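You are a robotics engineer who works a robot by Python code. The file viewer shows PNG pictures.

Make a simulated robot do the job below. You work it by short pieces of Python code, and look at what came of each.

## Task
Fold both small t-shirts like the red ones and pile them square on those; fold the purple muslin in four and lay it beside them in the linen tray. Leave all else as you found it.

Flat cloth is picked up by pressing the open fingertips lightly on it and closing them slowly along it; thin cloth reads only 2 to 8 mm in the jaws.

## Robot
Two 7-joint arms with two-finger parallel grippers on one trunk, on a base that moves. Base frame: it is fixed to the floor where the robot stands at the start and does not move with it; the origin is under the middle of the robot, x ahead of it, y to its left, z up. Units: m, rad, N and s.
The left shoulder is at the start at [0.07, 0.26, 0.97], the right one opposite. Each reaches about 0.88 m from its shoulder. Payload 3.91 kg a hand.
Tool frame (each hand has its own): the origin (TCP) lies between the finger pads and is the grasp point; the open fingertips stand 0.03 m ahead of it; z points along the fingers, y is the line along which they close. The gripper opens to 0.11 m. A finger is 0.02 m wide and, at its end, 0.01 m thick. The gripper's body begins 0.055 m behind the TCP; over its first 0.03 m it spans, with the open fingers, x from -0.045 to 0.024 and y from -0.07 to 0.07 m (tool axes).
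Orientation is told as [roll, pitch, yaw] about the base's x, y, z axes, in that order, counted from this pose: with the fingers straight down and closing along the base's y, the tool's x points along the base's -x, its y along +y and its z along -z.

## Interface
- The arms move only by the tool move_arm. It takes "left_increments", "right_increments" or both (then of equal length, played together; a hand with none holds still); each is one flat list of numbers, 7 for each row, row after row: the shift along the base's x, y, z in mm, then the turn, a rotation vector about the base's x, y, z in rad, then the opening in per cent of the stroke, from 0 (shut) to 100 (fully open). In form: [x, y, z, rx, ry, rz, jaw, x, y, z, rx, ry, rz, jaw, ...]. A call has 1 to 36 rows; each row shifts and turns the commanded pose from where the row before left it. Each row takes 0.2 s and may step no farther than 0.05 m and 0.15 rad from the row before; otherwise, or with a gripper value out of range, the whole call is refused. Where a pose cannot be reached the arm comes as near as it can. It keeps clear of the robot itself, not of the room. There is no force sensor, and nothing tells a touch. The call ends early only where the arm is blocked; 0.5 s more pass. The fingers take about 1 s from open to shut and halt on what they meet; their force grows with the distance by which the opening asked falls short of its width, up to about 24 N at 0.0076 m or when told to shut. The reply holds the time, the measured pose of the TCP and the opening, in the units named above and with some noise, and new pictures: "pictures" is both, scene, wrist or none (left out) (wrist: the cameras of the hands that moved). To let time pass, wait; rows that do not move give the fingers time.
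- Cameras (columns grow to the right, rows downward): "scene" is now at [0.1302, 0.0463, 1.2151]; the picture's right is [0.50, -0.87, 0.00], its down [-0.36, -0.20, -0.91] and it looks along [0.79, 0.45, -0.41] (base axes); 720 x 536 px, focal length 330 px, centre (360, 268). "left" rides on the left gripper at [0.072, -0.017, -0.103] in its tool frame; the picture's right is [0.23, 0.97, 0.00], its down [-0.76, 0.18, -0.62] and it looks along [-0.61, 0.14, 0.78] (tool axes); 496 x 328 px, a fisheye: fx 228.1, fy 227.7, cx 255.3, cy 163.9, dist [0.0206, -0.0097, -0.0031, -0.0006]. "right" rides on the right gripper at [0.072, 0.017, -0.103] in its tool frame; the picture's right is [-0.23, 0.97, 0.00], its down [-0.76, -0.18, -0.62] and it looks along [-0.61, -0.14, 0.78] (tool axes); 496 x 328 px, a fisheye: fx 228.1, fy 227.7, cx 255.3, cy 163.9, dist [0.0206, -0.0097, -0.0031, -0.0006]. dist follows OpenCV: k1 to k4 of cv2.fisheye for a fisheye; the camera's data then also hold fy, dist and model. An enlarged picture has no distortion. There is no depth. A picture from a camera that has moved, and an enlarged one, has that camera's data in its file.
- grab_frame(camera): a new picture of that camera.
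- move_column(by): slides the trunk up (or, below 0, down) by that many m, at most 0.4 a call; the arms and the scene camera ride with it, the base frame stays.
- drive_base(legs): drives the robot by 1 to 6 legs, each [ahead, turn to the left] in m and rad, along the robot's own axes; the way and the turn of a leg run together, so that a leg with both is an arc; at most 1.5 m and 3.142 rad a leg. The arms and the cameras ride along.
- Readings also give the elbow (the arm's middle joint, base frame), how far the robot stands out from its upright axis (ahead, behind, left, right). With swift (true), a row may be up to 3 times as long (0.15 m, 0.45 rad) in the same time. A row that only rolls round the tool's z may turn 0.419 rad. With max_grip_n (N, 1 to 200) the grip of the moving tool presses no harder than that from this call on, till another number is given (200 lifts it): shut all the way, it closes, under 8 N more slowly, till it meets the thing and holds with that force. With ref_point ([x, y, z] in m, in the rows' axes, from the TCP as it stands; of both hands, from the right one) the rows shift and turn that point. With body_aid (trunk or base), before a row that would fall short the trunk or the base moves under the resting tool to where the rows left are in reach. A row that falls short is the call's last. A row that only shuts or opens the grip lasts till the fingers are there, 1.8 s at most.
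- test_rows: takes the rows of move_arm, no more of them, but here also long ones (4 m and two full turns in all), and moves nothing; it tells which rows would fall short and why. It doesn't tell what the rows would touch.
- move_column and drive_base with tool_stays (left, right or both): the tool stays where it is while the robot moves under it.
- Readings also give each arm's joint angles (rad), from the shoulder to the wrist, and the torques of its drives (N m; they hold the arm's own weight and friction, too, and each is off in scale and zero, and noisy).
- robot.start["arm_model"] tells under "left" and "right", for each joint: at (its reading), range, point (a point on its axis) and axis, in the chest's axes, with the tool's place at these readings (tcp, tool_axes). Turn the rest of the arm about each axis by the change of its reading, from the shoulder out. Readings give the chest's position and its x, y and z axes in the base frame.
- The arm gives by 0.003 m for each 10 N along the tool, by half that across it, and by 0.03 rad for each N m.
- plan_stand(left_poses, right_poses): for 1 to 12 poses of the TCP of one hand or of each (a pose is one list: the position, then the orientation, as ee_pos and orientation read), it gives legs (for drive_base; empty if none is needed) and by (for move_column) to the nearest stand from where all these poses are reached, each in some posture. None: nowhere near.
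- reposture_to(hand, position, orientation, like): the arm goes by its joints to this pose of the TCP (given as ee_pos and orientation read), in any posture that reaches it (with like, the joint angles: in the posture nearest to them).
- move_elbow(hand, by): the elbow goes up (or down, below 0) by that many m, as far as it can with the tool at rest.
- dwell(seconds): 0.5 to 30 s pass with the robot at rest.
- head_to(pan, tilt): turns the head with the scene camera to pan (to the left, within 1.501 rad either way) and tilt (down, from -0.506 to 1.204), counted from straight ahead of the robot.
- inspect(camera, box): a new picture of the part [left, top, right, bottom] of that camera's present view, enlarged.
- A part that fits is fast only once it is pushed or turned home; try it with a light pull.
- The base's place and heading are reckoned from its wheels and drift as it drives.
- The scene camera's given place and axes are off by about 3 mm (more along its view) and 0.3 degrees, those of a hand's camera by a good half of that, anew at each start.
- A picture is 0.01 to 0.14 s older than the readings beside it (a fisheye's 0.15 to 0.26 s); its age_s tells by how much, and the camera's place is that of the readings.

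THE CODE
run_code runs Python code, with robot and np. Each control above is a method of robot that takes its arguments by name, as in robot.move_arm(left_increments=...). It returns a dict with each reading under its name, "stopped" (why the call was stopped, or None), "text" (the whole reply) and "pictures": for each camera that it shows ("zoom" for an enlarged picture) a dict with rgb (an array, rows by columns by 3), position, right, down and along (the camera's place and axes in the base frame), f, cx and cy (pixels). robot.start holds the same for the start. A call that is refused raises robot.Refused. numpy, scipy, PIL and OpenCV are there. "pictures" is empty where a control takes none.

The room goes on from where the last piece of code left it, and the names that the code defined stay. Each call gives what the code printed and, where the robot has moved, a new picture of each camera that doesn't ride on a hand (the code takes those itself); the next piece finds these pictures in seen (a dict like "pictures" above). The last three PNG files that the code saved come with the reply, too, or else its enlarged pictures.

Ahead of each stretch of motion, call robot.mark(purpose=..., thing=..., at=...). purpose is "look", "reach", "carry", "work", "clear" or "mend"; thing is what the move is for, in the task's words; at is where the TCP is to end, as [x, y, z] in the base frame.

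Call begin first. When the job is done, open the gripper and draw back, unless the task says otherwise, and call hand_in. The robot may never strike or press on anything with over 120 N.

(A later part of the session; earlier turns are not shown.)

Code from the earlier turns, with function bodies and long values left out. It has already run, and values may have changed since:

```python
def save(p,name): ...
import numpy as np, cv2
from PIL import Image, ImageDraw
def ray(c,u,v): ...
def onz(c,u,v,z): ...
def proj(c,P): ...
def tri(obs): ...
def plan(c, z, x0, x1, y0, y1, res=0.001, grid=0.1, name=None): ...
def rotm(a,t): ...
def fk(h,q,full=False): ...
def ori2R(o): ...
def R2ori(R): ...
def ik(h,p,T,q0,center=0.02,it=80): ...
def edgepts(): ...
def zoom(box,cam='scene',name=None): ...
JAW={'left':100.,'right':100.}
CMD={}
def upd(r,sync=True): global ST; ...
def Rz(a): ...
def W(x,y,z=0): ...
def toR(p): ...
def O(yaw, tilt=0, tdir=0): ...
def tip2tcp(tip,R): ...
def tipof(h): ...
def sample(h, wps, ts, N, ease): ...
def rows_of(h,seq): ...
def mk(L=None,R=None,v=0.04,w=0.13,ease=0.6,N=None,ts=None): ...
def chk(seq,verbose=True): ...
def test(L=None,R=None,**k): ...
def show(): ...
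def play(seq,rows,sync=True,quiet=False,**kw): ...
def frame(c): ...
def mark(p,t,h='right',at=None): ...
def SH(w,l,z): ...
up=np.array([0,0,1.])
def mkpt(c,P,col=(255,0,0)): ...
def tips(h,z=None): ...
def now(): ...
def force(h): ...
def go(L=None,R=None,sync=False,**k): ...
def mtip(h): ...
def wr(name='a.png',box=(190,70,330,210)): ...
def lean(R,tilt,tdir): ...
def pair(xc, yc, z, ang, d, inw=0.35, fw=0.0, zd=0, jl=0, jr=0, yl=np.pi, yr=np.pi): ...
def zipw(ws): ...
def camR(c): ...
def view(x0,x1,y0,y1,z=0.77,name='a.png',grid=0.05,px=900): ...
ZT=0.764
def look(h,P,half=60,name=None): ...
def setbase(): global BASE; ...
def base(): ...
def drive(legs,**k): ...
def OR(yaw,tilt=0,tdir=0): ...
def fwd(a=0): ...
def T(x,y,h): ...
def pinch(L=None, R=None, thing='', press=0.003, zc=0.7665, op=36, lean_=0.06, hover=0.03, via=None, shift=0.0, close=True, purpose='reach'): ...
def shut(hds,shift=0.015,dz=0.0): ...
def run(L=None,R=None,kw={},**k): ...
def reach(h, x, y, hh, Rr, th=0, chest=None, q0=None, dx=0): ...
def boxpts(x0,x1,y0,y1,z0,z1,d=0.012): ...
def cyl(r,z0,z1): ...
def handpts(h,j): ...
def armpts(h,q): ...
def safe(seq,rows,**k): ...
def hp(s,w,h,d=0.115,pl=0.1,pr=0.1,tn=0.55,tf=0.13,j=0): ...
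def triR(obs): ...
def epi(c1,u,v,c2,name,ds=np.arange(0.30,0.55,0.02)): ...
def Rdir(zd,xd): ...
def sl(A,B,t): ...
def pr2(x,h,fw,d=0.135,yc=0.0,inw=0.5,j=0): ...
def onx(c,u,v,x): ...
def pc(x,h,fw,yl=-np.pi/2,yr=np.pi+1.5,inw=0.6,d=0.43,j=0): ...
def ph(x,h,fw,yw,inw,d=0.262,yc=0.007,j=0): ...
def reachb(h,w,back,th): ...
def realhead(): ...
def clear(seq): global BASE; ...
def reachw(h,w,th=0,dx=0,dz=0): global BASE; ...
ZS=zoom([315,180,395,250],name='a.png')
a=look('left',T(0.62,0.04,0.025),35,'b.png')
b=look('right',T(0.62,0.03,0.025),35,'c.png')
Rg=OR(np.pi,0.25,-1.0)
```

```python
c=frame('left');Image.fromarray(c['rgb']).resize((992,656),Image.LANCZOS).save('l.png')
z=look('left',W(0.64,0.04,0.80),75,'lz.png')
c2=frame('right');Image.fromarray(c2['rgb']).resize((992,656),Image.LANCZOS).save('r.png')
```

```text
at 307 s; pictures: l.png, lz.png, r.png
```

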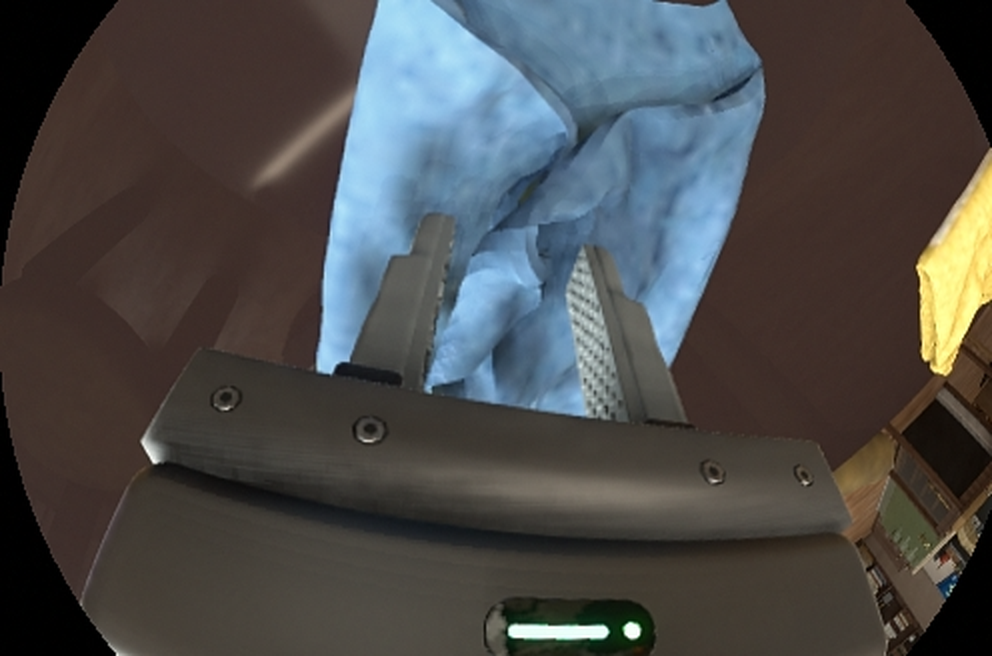

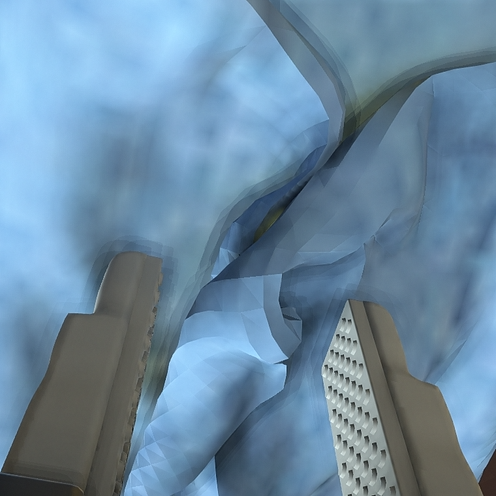

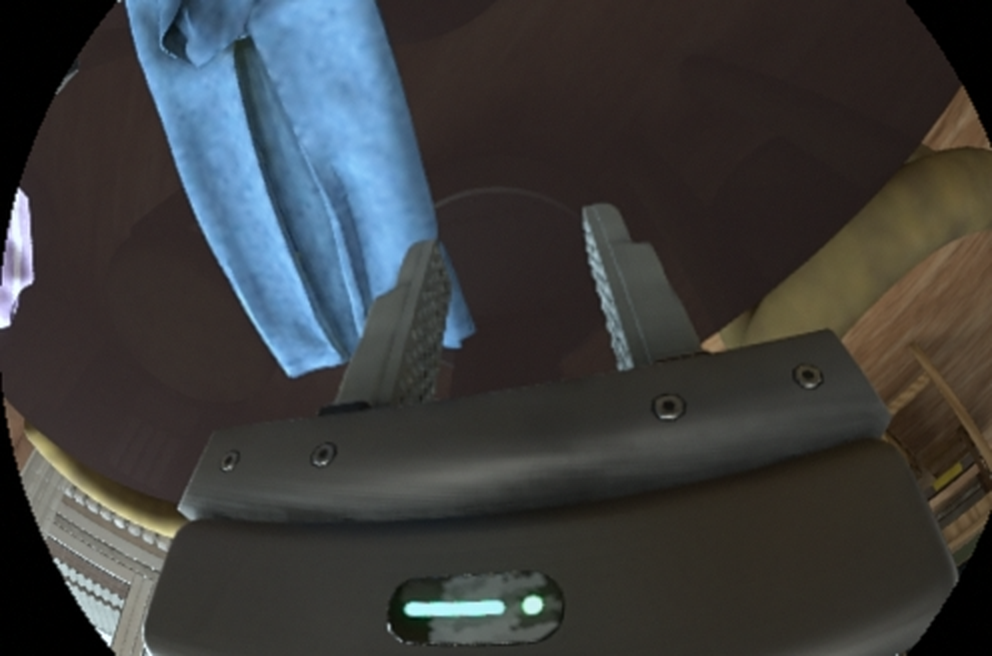

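```python
Rg=CMD['left'][1]
mark('work','blue t-shirt',at=T(0.645,0.07,0.05))
go(L=[(tipof('left'),Rg,0)],N=1,ease=0);show()
z=look('left',W(0.64,0.04,0.80),75,'lz.png')
view(0.45,0.85,-0.15,0.25,ZT+0.02,'v.png')
```

```text
t 308.3 err mm {'left': [-3.3, 0.6, -1.9]}
left tip [ 1.2415 -0.0393  0.7991] robot [0.6296 0.0395] ori [0.21, 0.133, 3.111] grip 0.0034 q [ 1.62  0.11 -2.01  1.23 -0.93  0.15 -0.38]
right tip [ 1.0547 -0.1884  0.9029] robot [ 0.4501 -0.1183] ori [0.001, -0.001, 3.121] grip 0.0464 q [ 1.9   0.29 -1.91  2.03 -1.22  0.18  0.12]
at 308 s; pictures: scene, lz.png, v.png
```

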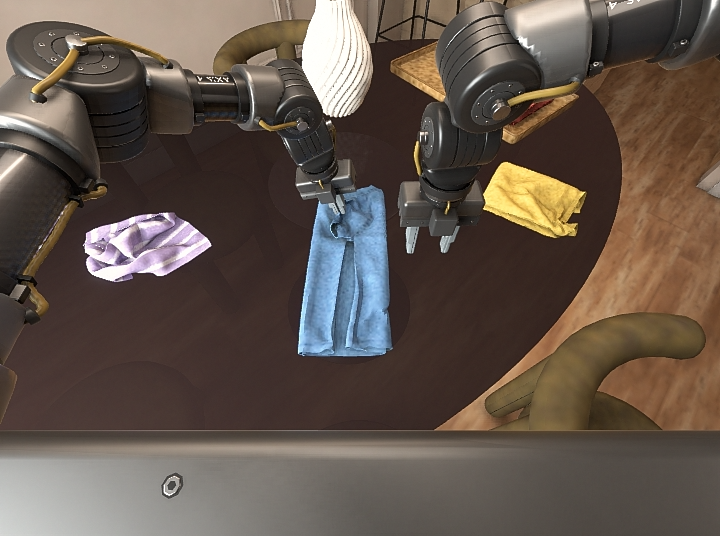

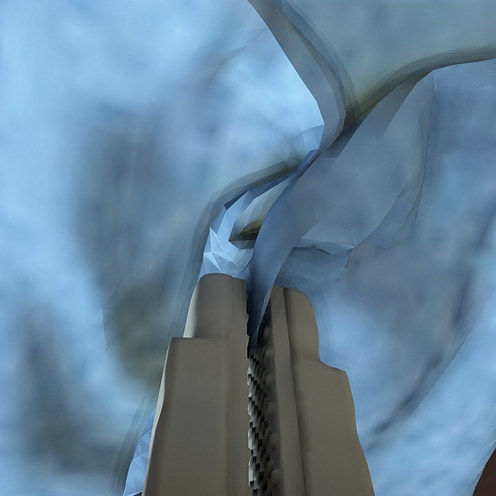

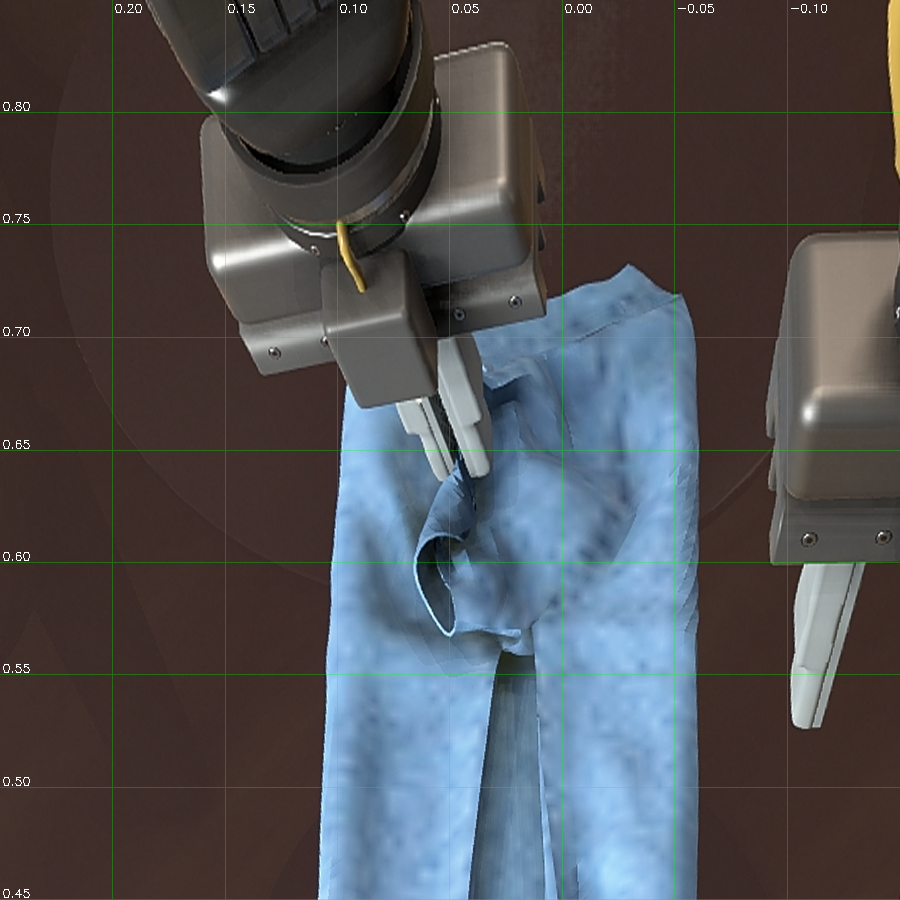

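```python
R1=OR(np.pi,0.6,-1.35)
run(L=[(T(0.638,0.062,0.04),sl(Rg,R1,0.6),0),(T(0.64,0.078,0.024),R1,0)],v=0.02,w=0.09);show()
z=look('left',W(0.64,0.06,0.79),90,'lz.png')
view(0.45,0.85,-0.15,0.25,ZT+0.02,'v.png')
```

```text
left rows 5 max err 0.0000 0.000 min margin 0.53 at 0 q end [ 1.4   0.42 -1.71  1.26 -0.8   0.2  -0.69]
hand gap 0.127 arm gap 0.135 lowest body z 0.817
t 309.7 err mm {'left': [-0.2, 1.1, 0.8]}
left tip [ 1.2533 -0.0003  0.7889] robot [0.6396 0.079 ] ori [0.591, 0.12, 3.132] grip 0.0032 q [ 1.49  0.41 -1.91  1.3  -0.64  0.27 -0.58]
right tip [ 1.0547 -0.1882  0.903 ] robot [ 0.4501 -0.1181] ori [0.001, -0.001, 3.121] grip 0.0464 q [ 1.9   0.29 -1.91  2.03 -1.22  0.18  0.12]
at 310 s; pictures: scene, lz.png, v.png
```

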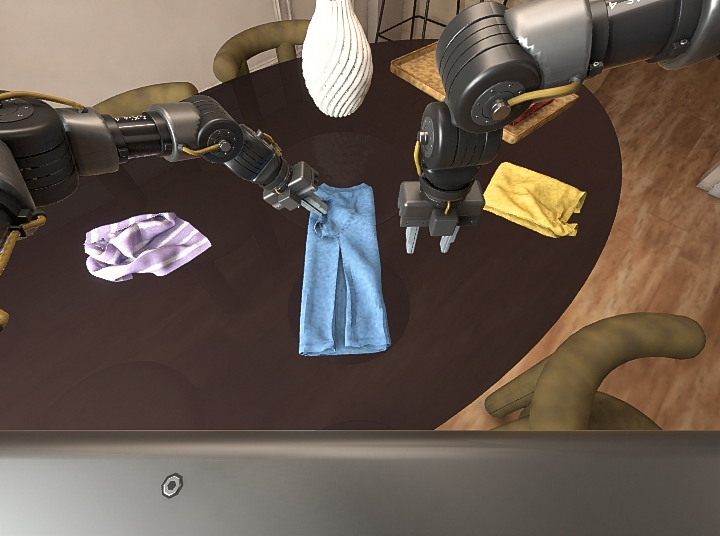

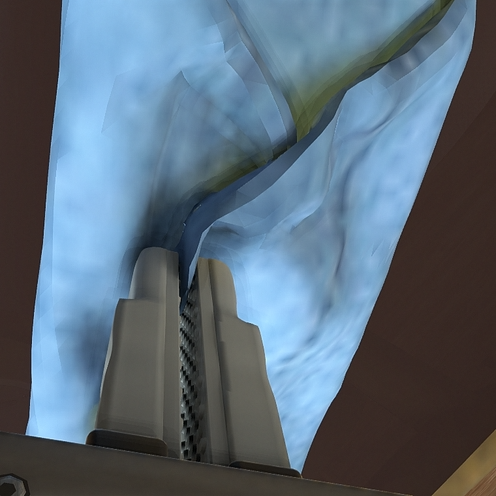

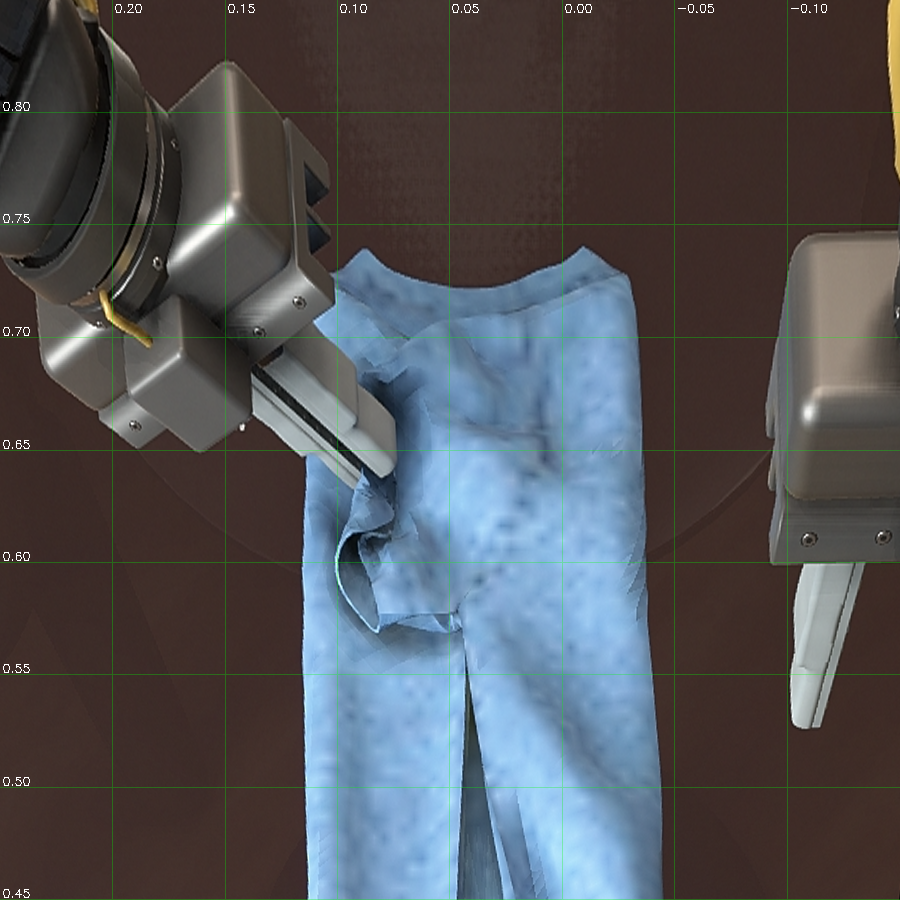

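```python
mark('clear','blue t-shirt',at=T(0.58,0.17,0.12))
run(L=[(T(0.64,0.08,0.023),R1,20),(T(0.636,0.10,0.026),R1,22),(T(0.62,0.135,0.06),R1,30),(T(0.52,0.17,0.12),OR(np.pi,0.1,-1.35),38)],ts=[0,2.5,4.5,6.5,11],ease=0.2);show()
view(0.25,0.85,-0.25,0.35,ZT+0.012,'v.png')
view(0.5,0.8,-0.1,0.2,ZT+0.015,'v2.png')
```

```text
left rows 11 max err 0.0000 0.000 min margin 0.34 at 10 q end [ 1.87  0.45 -1.99  1.84 -1.12  0.18 -0.19]
hand gap 0.153 arm gap 0.189 lowest body z 0.816
t 313.5 err mm {'left': [1.0, 2.1, 0.8]}
left tip [1.1392 0.0984 0.8849] robot [0.521  0.1722] ori [0.097, 0.026, 3.098] grip 0.0421 q [ 1.88  0.46 -2.    1.84 -1.12  0.18 -0.19]
right tip [ 1.0546 -0.1883  0.903 ] robot [ 0.45   -0.1181] ori [0.002, -0.001, 3.121] grip 0.0464 q [ 1.91  0.29 -1.9   2.03 -1.22  0.18  0.12]
at 314 s; pictures: scene, v.png, v2.png
```

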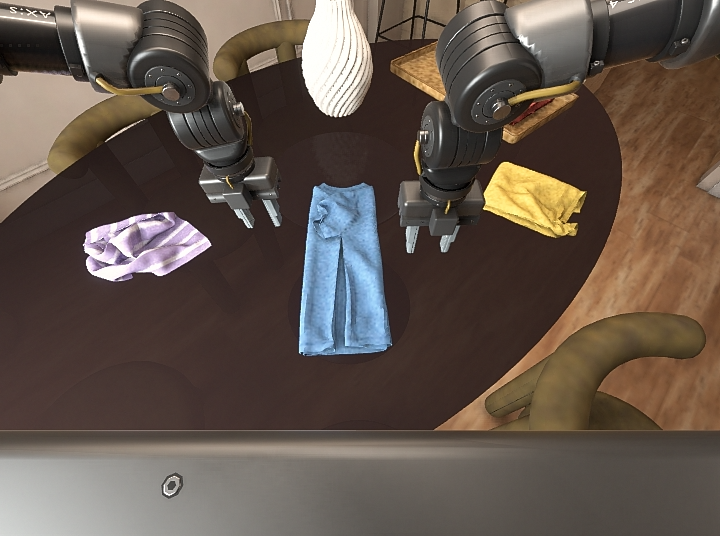

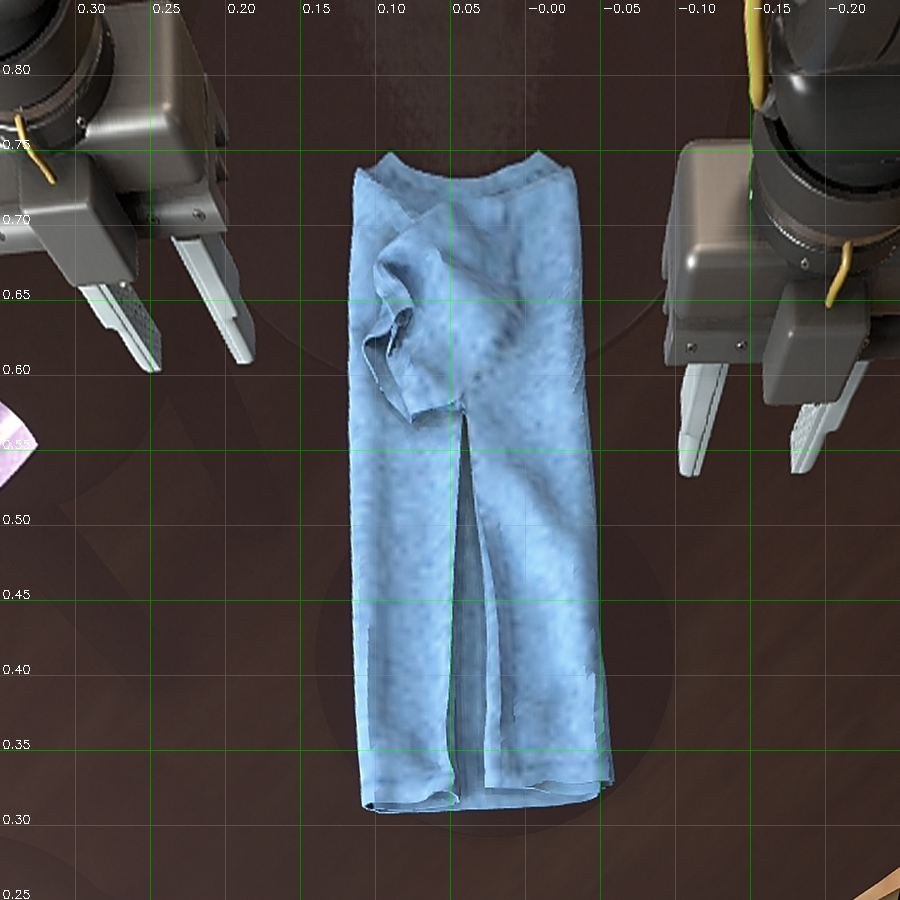

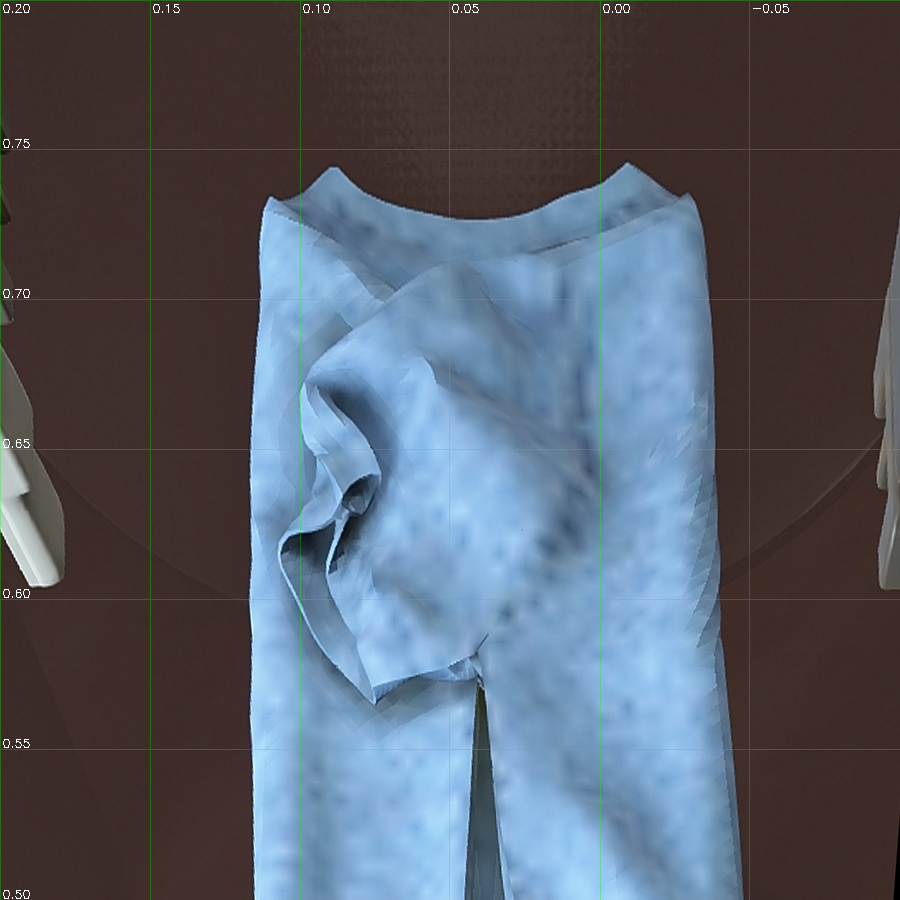

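```python
Z=view(0.27,0.42,-0.09,0.15,ZT+0.004,'v.png',grid=0.02)
def ORp(h,t,out=0.0):
    R_=OR(-np.pi/2 if h=='left' else np.pi/2)
    R_=lean(R_,t,base()[1])
    return lean(R_,out,base()[1]+(-np.pi/2 if h=='left' else np.pi/2))
for h,y in(('left',0.097),('right',-0.04)):
    for x,hh,t in((0.33,0,0.1),(0.33,0.1,0),(0.33,0.2,0),(0.40,0.2,-0.2),(0.5,0.1,-0.6),(0.53,0.03,-0.6),(0.53,0.03,-0.9),(0.58,0.03,-0.6),(0.58,0.03,-0.9),(0.62,0.08,-0.6)):
        print(h,x,hh,t,reachw(h,(T(x,y,hh),ORp(h,t),0)))
```

```text
left 0.33 0 0.1 0.20 e2.32
left 0.33 0.1 0 0.11 e2.40
left 0.33 0.2 0 0.08 e2.43
left 0.4 0.2 -0.2 0.41 e2.04
left 0.5 0.1 -0.6 0.08 e1.12
left 0.53 0.03 -0.6     -     
left 0.53 0.03 -0.9     -     
left 0.58 0.03 -0.6     -     
left 0.58 0.03 -0.9     -     
left 0.62 0.08 -0.6     -     
right 0.33 0 0.1 0.28 e2.19
right 0.33 0.1 0 0.24 e2.28
right 0.33 0.2 0 0.21 e2.30
right 0.4 0.2 -0.2 0.43 e1.93
right 0.5 0.1 -0.6 0.04 e1.03
right 0.53 0.03 -0.6     -     
right 0.53 0.03 -0.9     -     
right 0.58 0.03 -0.6     -     
right 0.58 0.03 -0.9     -     
right 0.62 0.08 -0.6     -
at 314 s; pictures: v.png
```

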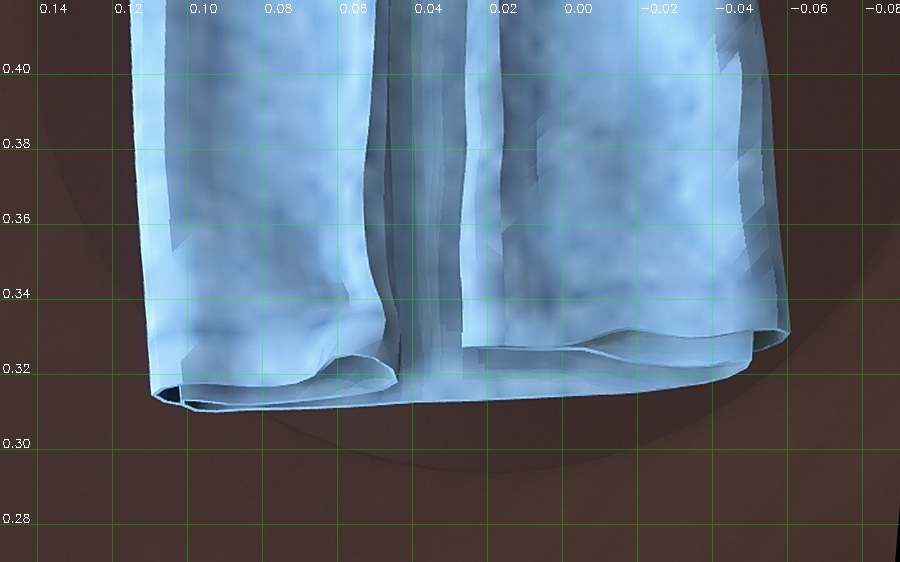

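```python
for h,y in(('left',0.10),('right',-0.03)):
    for x in(0.48,0.52,0.56,0.60):
        print(h,x,[reachw(h,(T(x,y,0.035),ORp(h,t),0)) for t in(0,-0.15,-0.3,-0.45,-0.6)])
    for x in(0.31,0.33):
        print(h,x,[reachw(h,(T(x,y,hh),ORp(h,t),0)) for hh,t in((0,0.1),(0.1,0),(0.2,0),(0.2,-0.2),(0.22,-0.4))])
```

```text
left 0.48 ['0.38 e1.81', '0.38 e1.67', '0.37 e1.51', '0.35 e1.33', '0.18 e1.13']
left 0.52 ['0.37 e1.64', '0.36 e1.48', '0.35 e1.29', '0.23 e1.08', '    -     ']
left 0.56 ['0.36 e1.45', '0.34 e1.26', '0.29 e1.03', '    -     ', '    -     ']
left 0.6 ['0.34 e1.22', '0.32 e0.98', '0.00 e0.74', '    -     ', '    -     ']
left 0.31 ['0.14 e2.38', '0.04 e2.47', '0.01 e2.50', '0.15 e2.36', '0.29 e2.22']
left 0.33 ['0.19 e2.32', '0.10 e2.41', '0.07 e2.44', '0.22 e2.30', '0.36 e2.15']
right 0.48 ['0.37 e1.67', '0.37 e1.53', '0.36 e1.36', '0.28 e1.17', '0.11 e0.99']
right 0.52 ['0.36 e1.50', '0.35 e1.33', '0.28 e1.13', '0.14 e0.92', '    -     ']
right 0.56 ['0.34 e1.30', '0.29 e1.09', '0.17 e0.86', '    -     ', '    -     ']
right 0.6 ['0.30 e1.04', '0.17 e0.79', '    -     ', '    -     ', '    -     ']
right 0.31 ['0.22 e2.22', '0.21 e2.31', '0.18 e2.34', '0.30 e2.21', '0.43 e2.08']
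right 0.33 ['0.26 e2.17', '0.26 e2.25', '0.23 e2.28', '0.36 e2.15', '0.47 e2.01']
at 314 s; pictures: none, as the robot has not moved
```

```python
RL=ORp('left',0.1);RR=ORp('right',0.1)
pl=(0.325,0.091);pr=(0.333,-0.036)
mark('reach','blue t-shirt',at=T(pr[0],pr[1],0.03))
run(L=[(T(0.36,0.11,0.075),sl(CMD['left'][1],RL,0.85),42),(T(*pl,0.028),RL,42),(T(*pl,0.002),RL,42)],
    R=[(T(0.355,-0.06,0.075),sl(CMD['right'][1],RR,0.85),42),(T(*pr,0.028),RR,42),(T(*pr,0.002),RR,42)],ts=[0,10,13,15.5],ease=0.5);show()
a,b=wr('w.png',(170,60,340,230))
view(0.25,0.45,-0.12,0.18,ZT+0.004,'v.png',grid=0.02)
```

```text
left rows 18 max err 0.0000 0.000 min margin 0.12 at 11 q end [ 1.66 -0.02 -2.17  2.32 -1.12 -0.4   2.25]
right rows 18 max err 0.0000 0.000 min margin 0.23 at 10 q end [ 1.65 -0.12 -2.1   2.18 -1.14 -0.31  2.24]
hand gap 0.007 arm gap -0.016 lowest body z 0.844
Traceback (most recent call last):
  File "code126", line 4, in <module>
    run(L=[(T(0.36,0.11,0.075),sl(CMD['left'][1],RL,0.85),42),(T(*pl,0.028),RL,42),(T(*pl,0.002),RL,42)],
    ~~~^^^^^^^^^^^^^^^^^^^^^^^^^^^^^^^^^^^^^^^^^^^^^^^^^^^^^^^^^^^^^^^^^^^^^^^^^^^^^^^^^^^^^^^^^^^^^^^^^^
  File "code46", line 9, in run
    seq,rows=mk(L,R,**k);return safe(seq,rows,**kw)
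                                ~~~~^^^^^^^^^^^^^^^
  File "code52", line 31, in safe
    if g<0.008 or z<ZT+0.012: raise RuntimeError('clearance')
                              ^^^^^^^^^^^^^^^^^^^^^^^^^^^^^^^
RuntimeError: clearance
at 314 s; pictures: none, as the robot has not moved
```

```python
OUT=0.25
RL=ORp('left',0.1,OUT);RR=ORp('right',0.1,OUT)
pl=(0.325,0.088);pr=(0.333,-0.033)
hz=0.002+0.01*np.sin(OUT)
run(L=[(T(0.36,0.125,0.075),sl(CMD['left'][1],RL,0.85),42),(T(*pl,0.03),RL,42),(T(*pl,hz),RL,42)],
    R=[(T(0.355,-0.07,0.075),sl(CMD['right'][1],RR,0.85),42),(T(*pr,0.03),RR,42),(T(*pr,hz),RR,42)],ts=[0,10,13,15.5],ease=0.5);show()
a,b=wr('w.png',(170,60,340,230))
view(0.25,0.45,-0.12,0.18,ZT+0.004,'v.png',grid=0.02)
```

```text
left rows 19 max err 0.0000 0.000 min margin 0.05 at 12 q end [ 1.55  0.26 -2.08  2.4  -1.02 -0.59  1.99]
right rows 19 max err 0.0000 0.000 min margin 0.14 at 11 q end [ 1.55  0.11 -2.03  2.29 -1.04 -0.53  2.06]
hand gap 0.050 arm gap 0.107 lowest body z 0.838
t 317.7 err mm {'left': [-1.4, 0.4, 2.4], 'right': [-1.6, -2.0, 1.5]}
left tip [0.938  0.024  0.7709] robot [0.3235 0.0884] ori [0.099, -0.249, -1.619] grip 0.0455 q [ 1.52  0.29 -2.03  2.4  -1.07 -0.58  1.99]
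right tip [ 0.9402 -0.0997  0.77  ] robot [ 0.3315 -0.0351] ori [-0.104, -0.247, 1.53] grip 0.0464 q [ 1.51  0.13 -1.97  2.29 -1.12 -0.53  2.06]
at 318 s; pictures: scene, w.png, v.png
```

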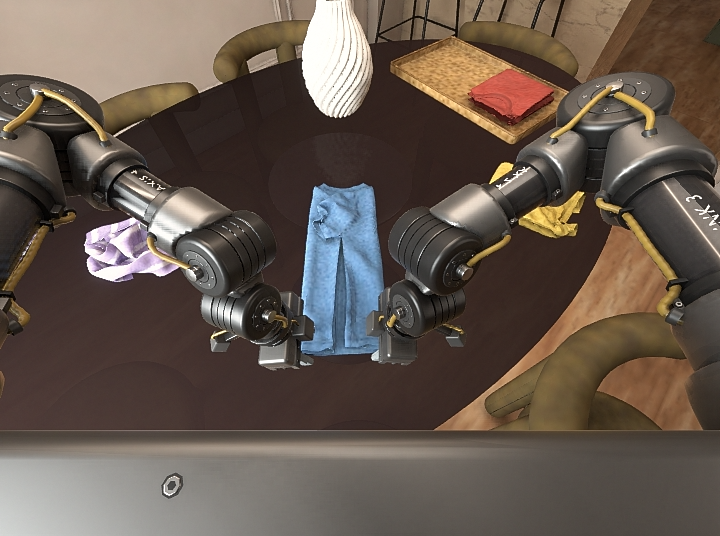

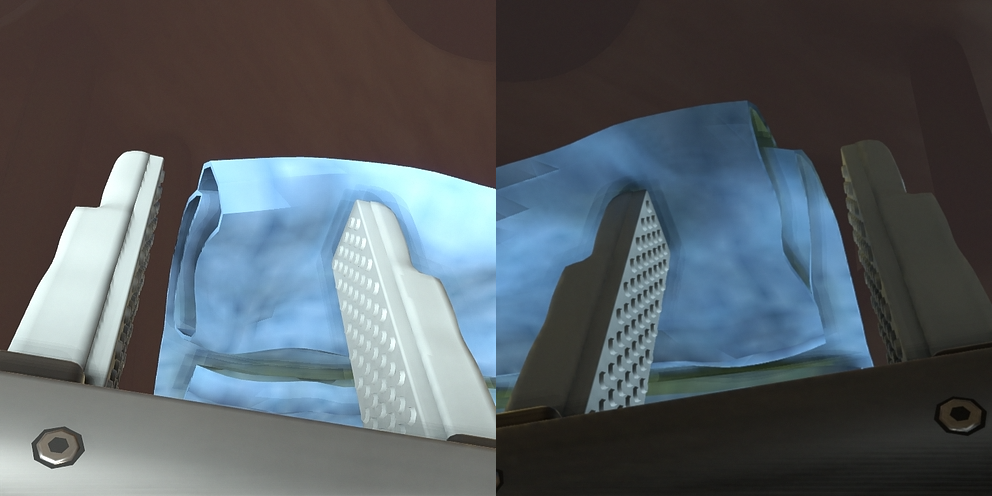

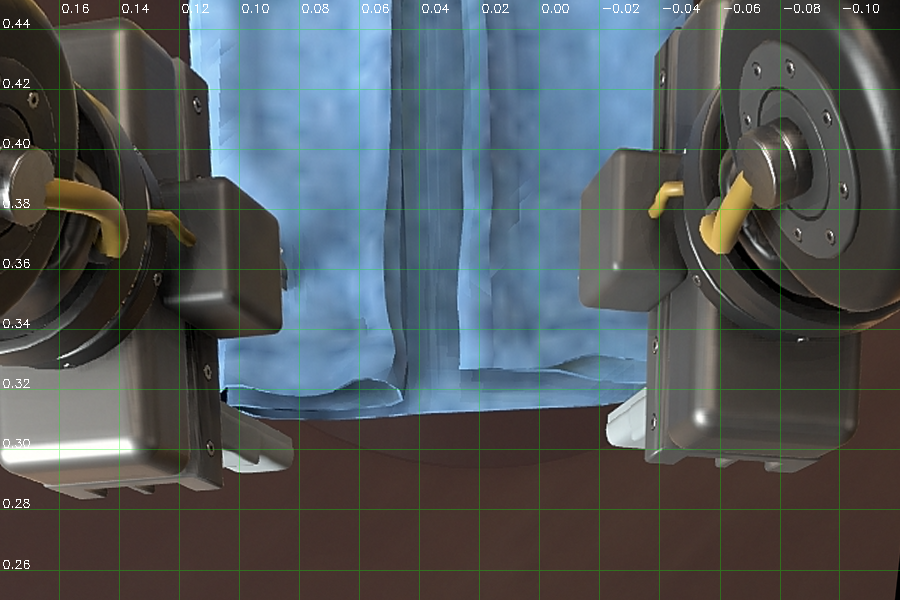

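```python
RL2=ORp('left',0.15,OUT);RR2=ORp('right',0.15,OUT)
B={}
for h,R_ in(('left',RL2),('right',RR2)):
    t=tipof(h)-0.002*up;d=0.012*fwd(0)
    B[h[0].upper()]=[(t+0.1*d,R_,JAW[h]*0.75),(t+d-0.001*up,R_,0),(t+d-0.0008*up,R_,0)]
go(**B,ts=[0,1.5,5,6],ease=0);show()
a,b=wr('w.png',(170,60,340,230))
view(0.25,0.45,-0.12,0.18,ZT+0.004,'v.png',grid=0.02)
```

```text
t 319.6 err mm {'left': [0.8, 0.5, 3.1], 'right': [-2.3, -1.1, 5.2]}
left tip [0.9523 0.0233 0.7688] robot [0.3378 0.0884] ori [0.151, -0.255, -1.614] grip 0.0046 q [ 1.52  0.28 -2.04  2.4  -1.08 -0.63  2.  ]
right tip [ 0.9517 -0.0993  0.7709] robot [ 0.343  -0.0342] ori [-0.16, -0.252, 1.525] grip 0.0042 q [ 1.51  0.12 -1.98  2.29 -1.14 -0.58  2.08]
at 320 s; pictures: scene, w.png, v.png
```

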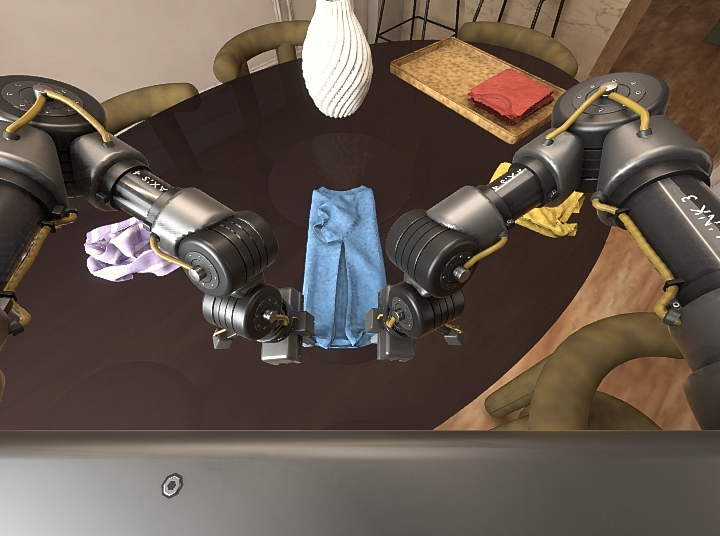

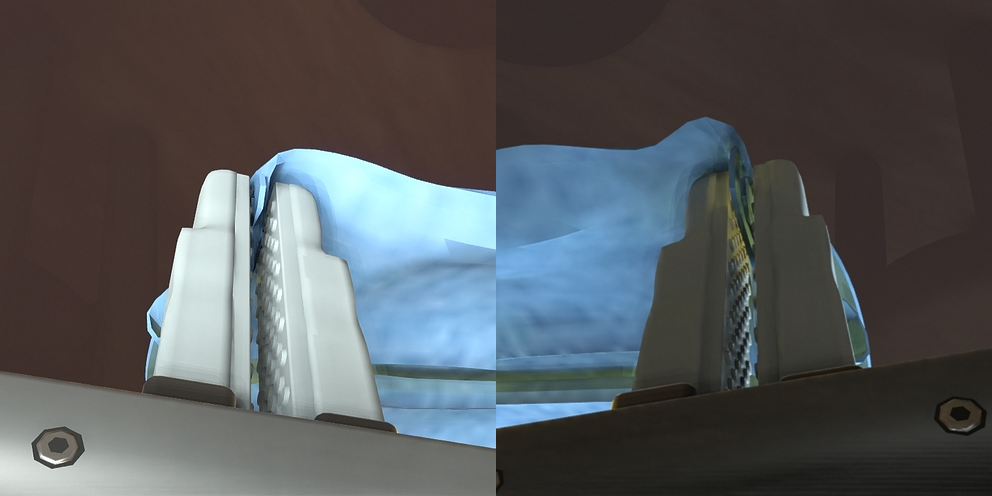

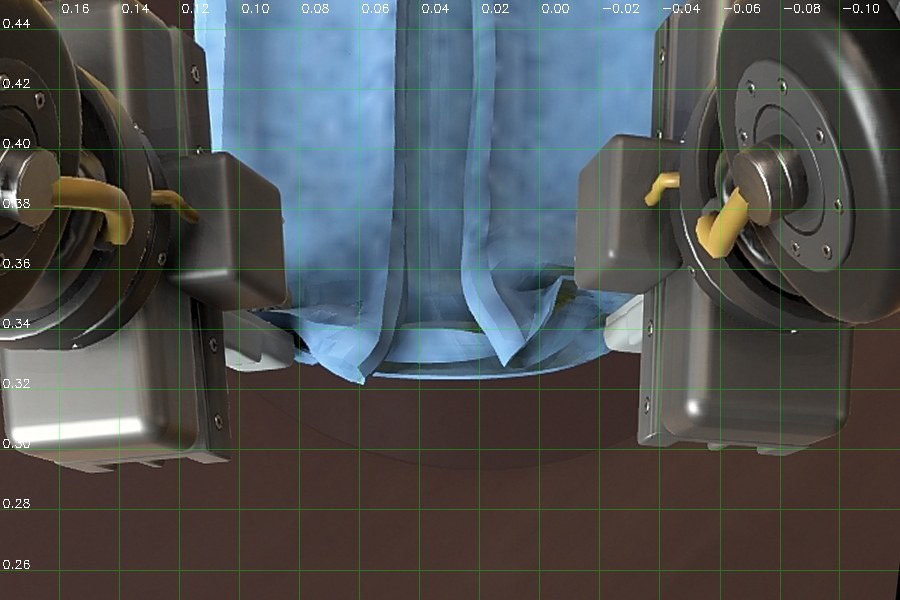

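```python
def hem(x,h,t,yc=0.0275,d=0.121,dx=0.004,j=0,out=OUT):
    return (T(x-dx,yc+d/2,h),ORp('left',t,out),j),(T(x+dx,yc-d/2,h),ORp('right',t,out),j)
mark('work','blue t-shirt',at=T(0.53,-0.03,0.06))
run(**zipw([hem(0.342,0.05,0.1),hem(0.345,0.12,0.0,dx=0.002),hem(0.36,0.195,-0.15,yc=0.03,dx=0.001)]),v=0.028);show()
a,b=wr('w.png',(100,0,400,300))
view(0.25,0.75,-0.2,0.25,ZT+0.01,'v.png')
```

```text
left rows 7 max err 0.0000 0.000 min margin 0.05 at 2 q end [ 2.    0.45 -1.83  2.3  -0.97  0.32  1.91]
right rows 7 max err 0.0000 0.000 min margin 0.17 at 2 q end [ 1.98  0.28 -1.79  2.2  -0.96  0.31  1.98]
hand gap 0.048 arm gap 0.106 lowest body z 0.850
t 322.1 err mm {'left': [2.5, -0.8, -2.1], 'right': [-2.3, -2.9, 4.2]}
left tip [0.9762 0.0236 0.9569] robot [0.3616 0.0898] ori [-0.148, -0.253, -1.613] grip 0.0044 q [ 1.96  0.46 -1.76  2.3  -1.03  0.32  1.9 ]
right tip [ 0.9677 -0.0995  0.9631] robot [ 0.359  -0.0336] ori [0.145, -0.249, 1.529] grip 0.0037 q [ 1.9   0.3  -1.66  2.21 -1.09  0.3   1.98]
at 322 s; pictures: scene, w.png, v.png
```

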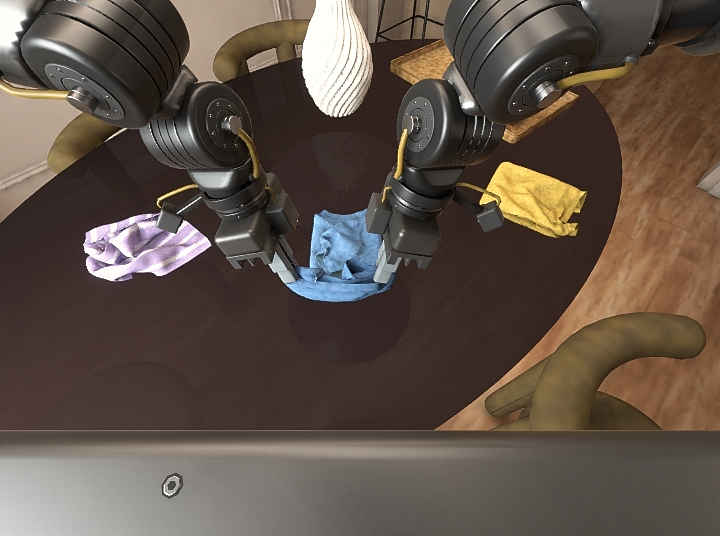

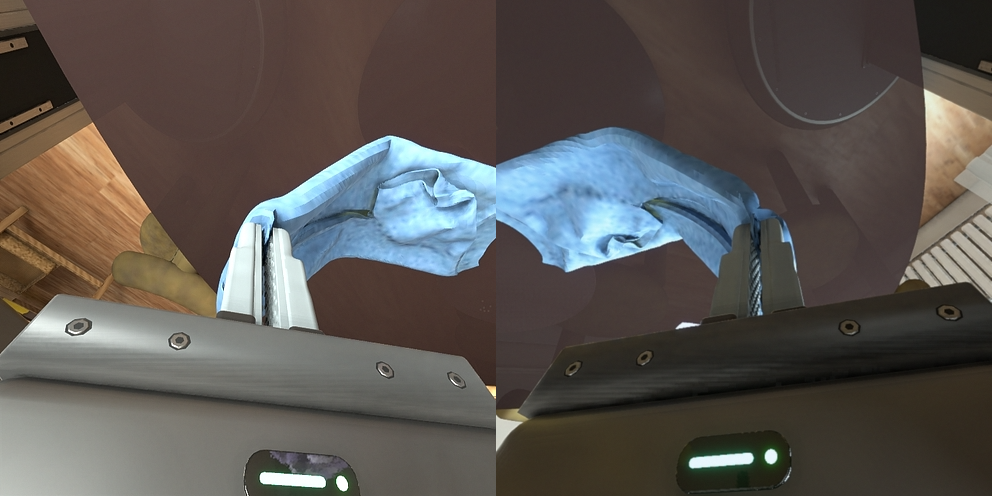

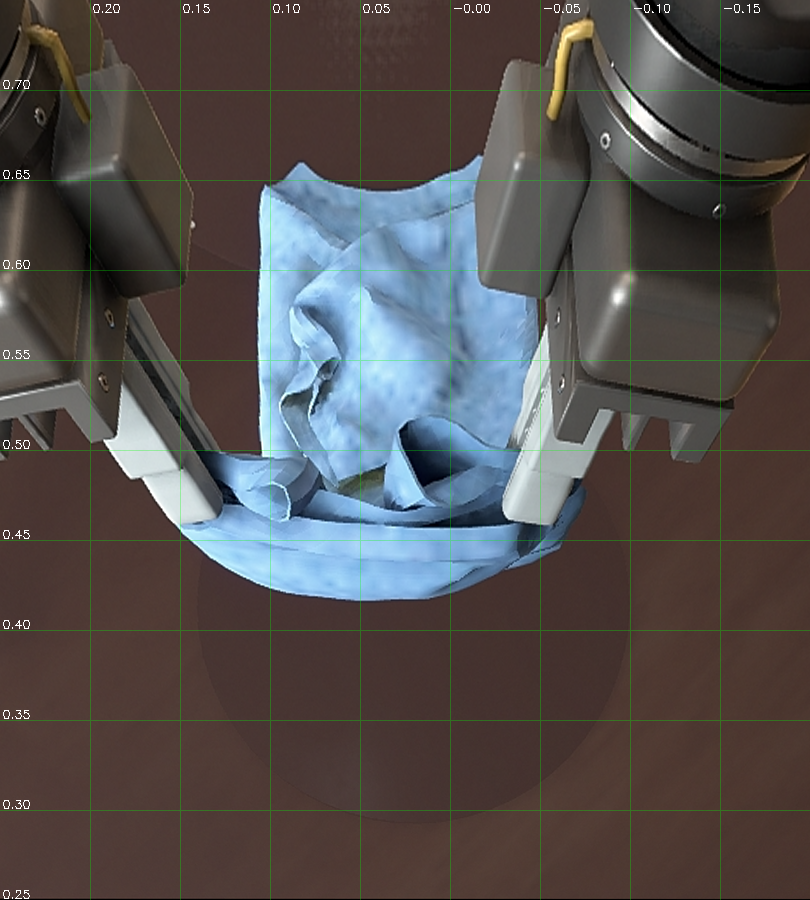

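```python
a=zoom((200,70,420,220),'left','l.png');b=zoom((80,70,300,220),'right','r.png')
s=zoom((270,190,420,320),'scene','s.png')
```

```text
at 322 s; pictures: l.png, r.png, s.png
```

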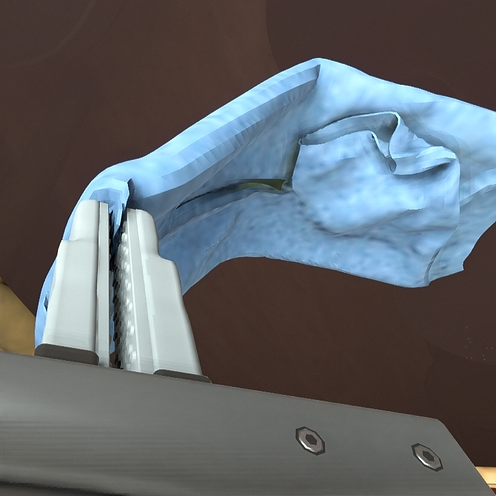

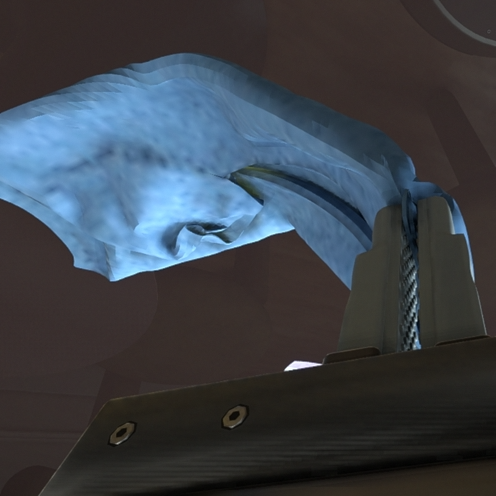

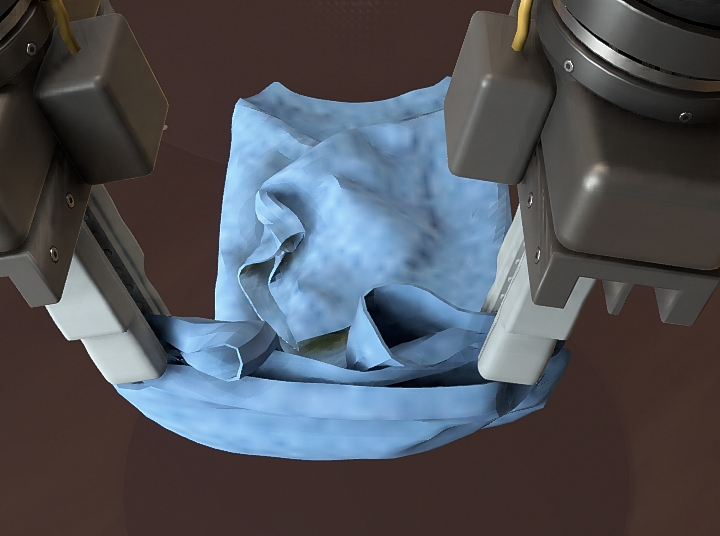

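```python
print(onz(camR(a),(320,60),ZT+0.02) if True else 0)
run(**zipw([hem(0.42,0.18,-0.25,yc=0.031,dx=0.0),hem(0.49,0.165,-0.3,yc=0.032,dx=0),hem(0.55,0.13,-0.25,yc=0.033,dx=0)]),v=0.028);show()
a,b=wr('w.png',(60,0,440,300))
view(0.35,0.75,-0.15,0.25,ZT+0.01,'v.png')
```

```text
Traceback (most recent call last):
  File "code131", line 1, in <module>
    print(onz(camR(a),(320,60),ZT+0.02) if True else 0)
          ~~~^^^^^^^^^^^^^^^^^^^^^^^^^^
TypeError: onz() missing 1 required positional argument: 'z'
at 322 s; pictures: none, as the robot has not moved
```

```python
print(onz(camR(a),320,60,ZT+0.02))
run(**zipw([hem(0.42,0.18,-0.25,yc=0.031,dx=0.0),hem(0.49,0.165,-0.3,yc=0.032,dx=0),hem(0.55,0.13,-0.25,yc=0.033,dx=0)]),v=0.028);show()
a,b=wr('w.png',(60,0,440,300))
view(0.35,0.75,-0.15,0.25,ZT+0.01,'v.png')
```

```text
[0.455  0.1086 0.784 ]
left rows 8 max err 0.0000 0.000 min margin 0.28 at 0 q end [ 1.84  0.23 -2.08  1.38 -1.03  0.67  1.19]
right rows 8 max err 0.0000 0.000 min margin 0.38 at 0 q end [ 1.82  0.08 -2.06  1.28 -1.01  0.69  1.27]
hand gap 0.045 arm gap 0.103 lowest body z 0.951
t 324.5 err mm {'left': [1.5, -0.1, -0.2], 'right': [-0.5, -0.9, 1.3]}
left tip [1.1661 0.0183 0.8938] robot [0.5516 0.0935] ori [-0.25, -0.247, -1.614] grip 0.0043 q [ 1.83  0.23 -2.07  1.36 -1.05  0.66  1.18]
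right tip [ 1.1584 -0.1033  0.8953] robot [ 0.5496 -0.0283] ori [0.246, -0.253, 1.523] grip 0.0037 q [ 1.79  0.09 -1.98  1.26 -1.1   0.65  1.22]
at 324 s; pictures: scene, w.png, v.png
```

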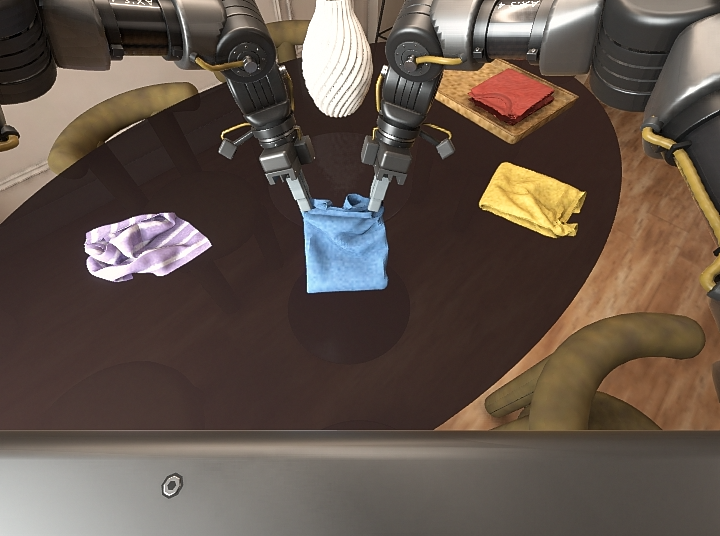

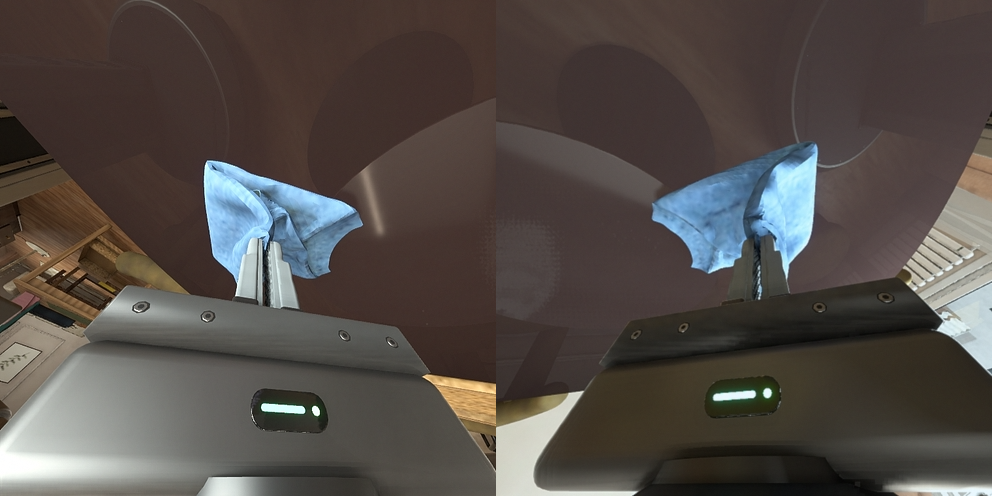

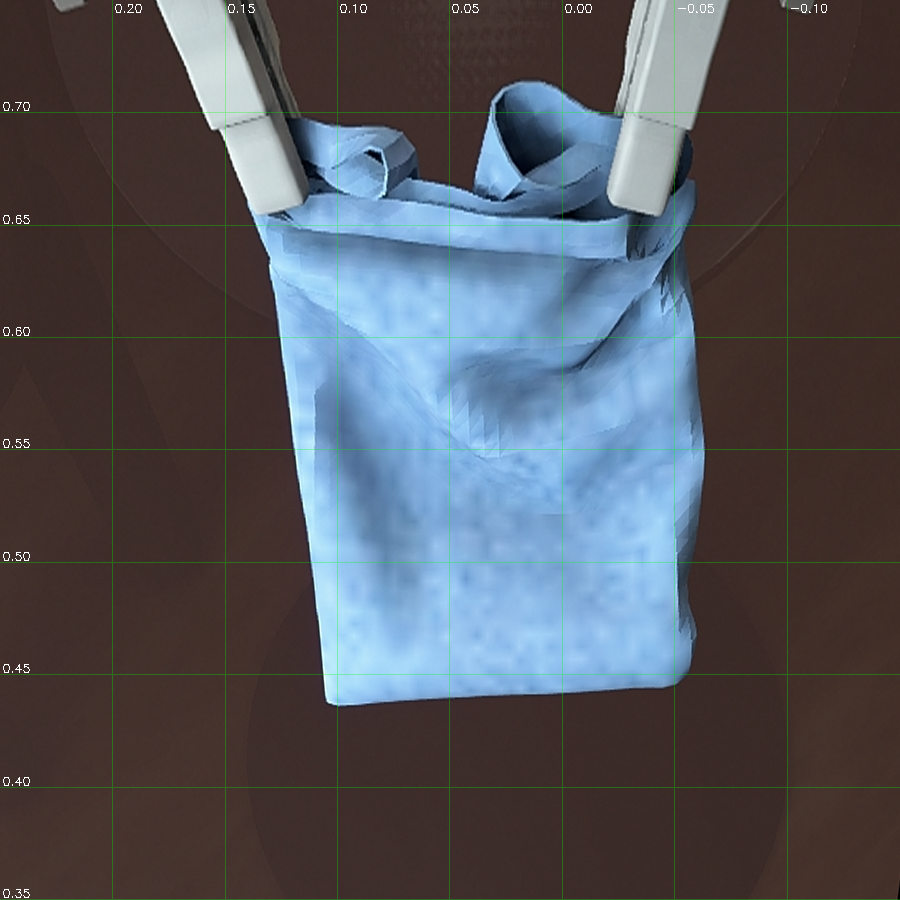

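```python
ca,cb=camR(a),camR(b)
for nm,c,pts in(('L',ca,[(362,224),(329,273),(207,160),(358,207)]),('R',cb,[(652-496,219),(692-496,268),(817-496,143),(654-496,203)])):
    for p in pts: print(nm,p,onz(c,*p,ZT+0.006).round(3))
for h,y in(('left',0.094),('right',-0.027)):
    print(h,[reachw(h,(T(0.625,y,0.035),ORp(h,t,OUT),0)) for t in(0,-0.1,-0.2,-0.3)],[reachw(h,(T(0.66,y,0.05),ORp(h,t,OUT),0)) for t in(0.1,0,-0.1,-0.2)])
```

```text
L (362, 224) [0.661 0.082 0.77 ]
L (329, 273) [ 0.667 -0.025  0.77 ]
L (207, 160) [0.432 0.1   0.77 ]
L (358, 207) [0.643 0.101 0.77 ]
R (156, 219) [ 0.664 -0.024  0.77 ]
R (196, 268) [0.659 0.082 0.77 ]
R (321, 143) [ 0.428 -0.053  0.77 ]
R (158, 203) [ 0.649 -0.042  0.77 ]
left ['0.45 e1.16', '0.43 e1.00', '0.36 e0.80', '0.07 e0.66'] ['0.46 e1.10', '0.43 e0.93', '0.36 e0.72', '0.03 e0.59']
right ['0.44 e1.04', '0.37 e0.86', '0.25 e0.68', '    -     '] ['0.44 e0.97', '0.35 e0.77', '0.21 e0.61', '    -     ']
at 324 s; pictures: none, as the robot has not moved
```

```python
run(**zipw([hem(0.598,0.085,-0.2,yc=0.031,dx=0.001),hem(0.617,0.036,-0.18,yc=0.029,dx=0.002)]),v=0.022);show()
a,b=wr('w.png',(120,30,380,260))
view(0.35,0.75,-0.15,0.25,ZT+0.02,'v.png')
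```

```text
left rows 6 max err 0.0000 0.000 min margin 0.42 at 0 q end [ 1.62  0.08 -2.13  0.93 -1.03  0.65  0.95]
right rows 6 max err 0.0000 0.000 min margin 0.32 at 5 q end [ 1.6  -0.09 -2.2   0.77 -1.    0.75  1.01]
hand gap 0.046 arm gap 0.098 lowest body z 0.863
t 326.3 err mm {'left': [-1.7, 0.2, 0.5], 'right': [-1.1, -0.6, 2.9]}
left tip [1.2275 0.0116 0.8005] robot [0.6133 0.0896] ori [-0.178, -0.25, -1.618] grip 0.0043 q [ 1.64  0.09 -2.19  0.99 -0.95  0.67  1.02]
right tip [ 1.2264 -0.1104  0.8029] robot [ 0.6179 -0.0322] ori [0.18, -0.25, 1.526] grip 0.0037 q [ 1.61 -0.09 -2.2   0.78 -0.99  0.75  1.01]
at 326 s; pictures: scene, w.png, v.png
```

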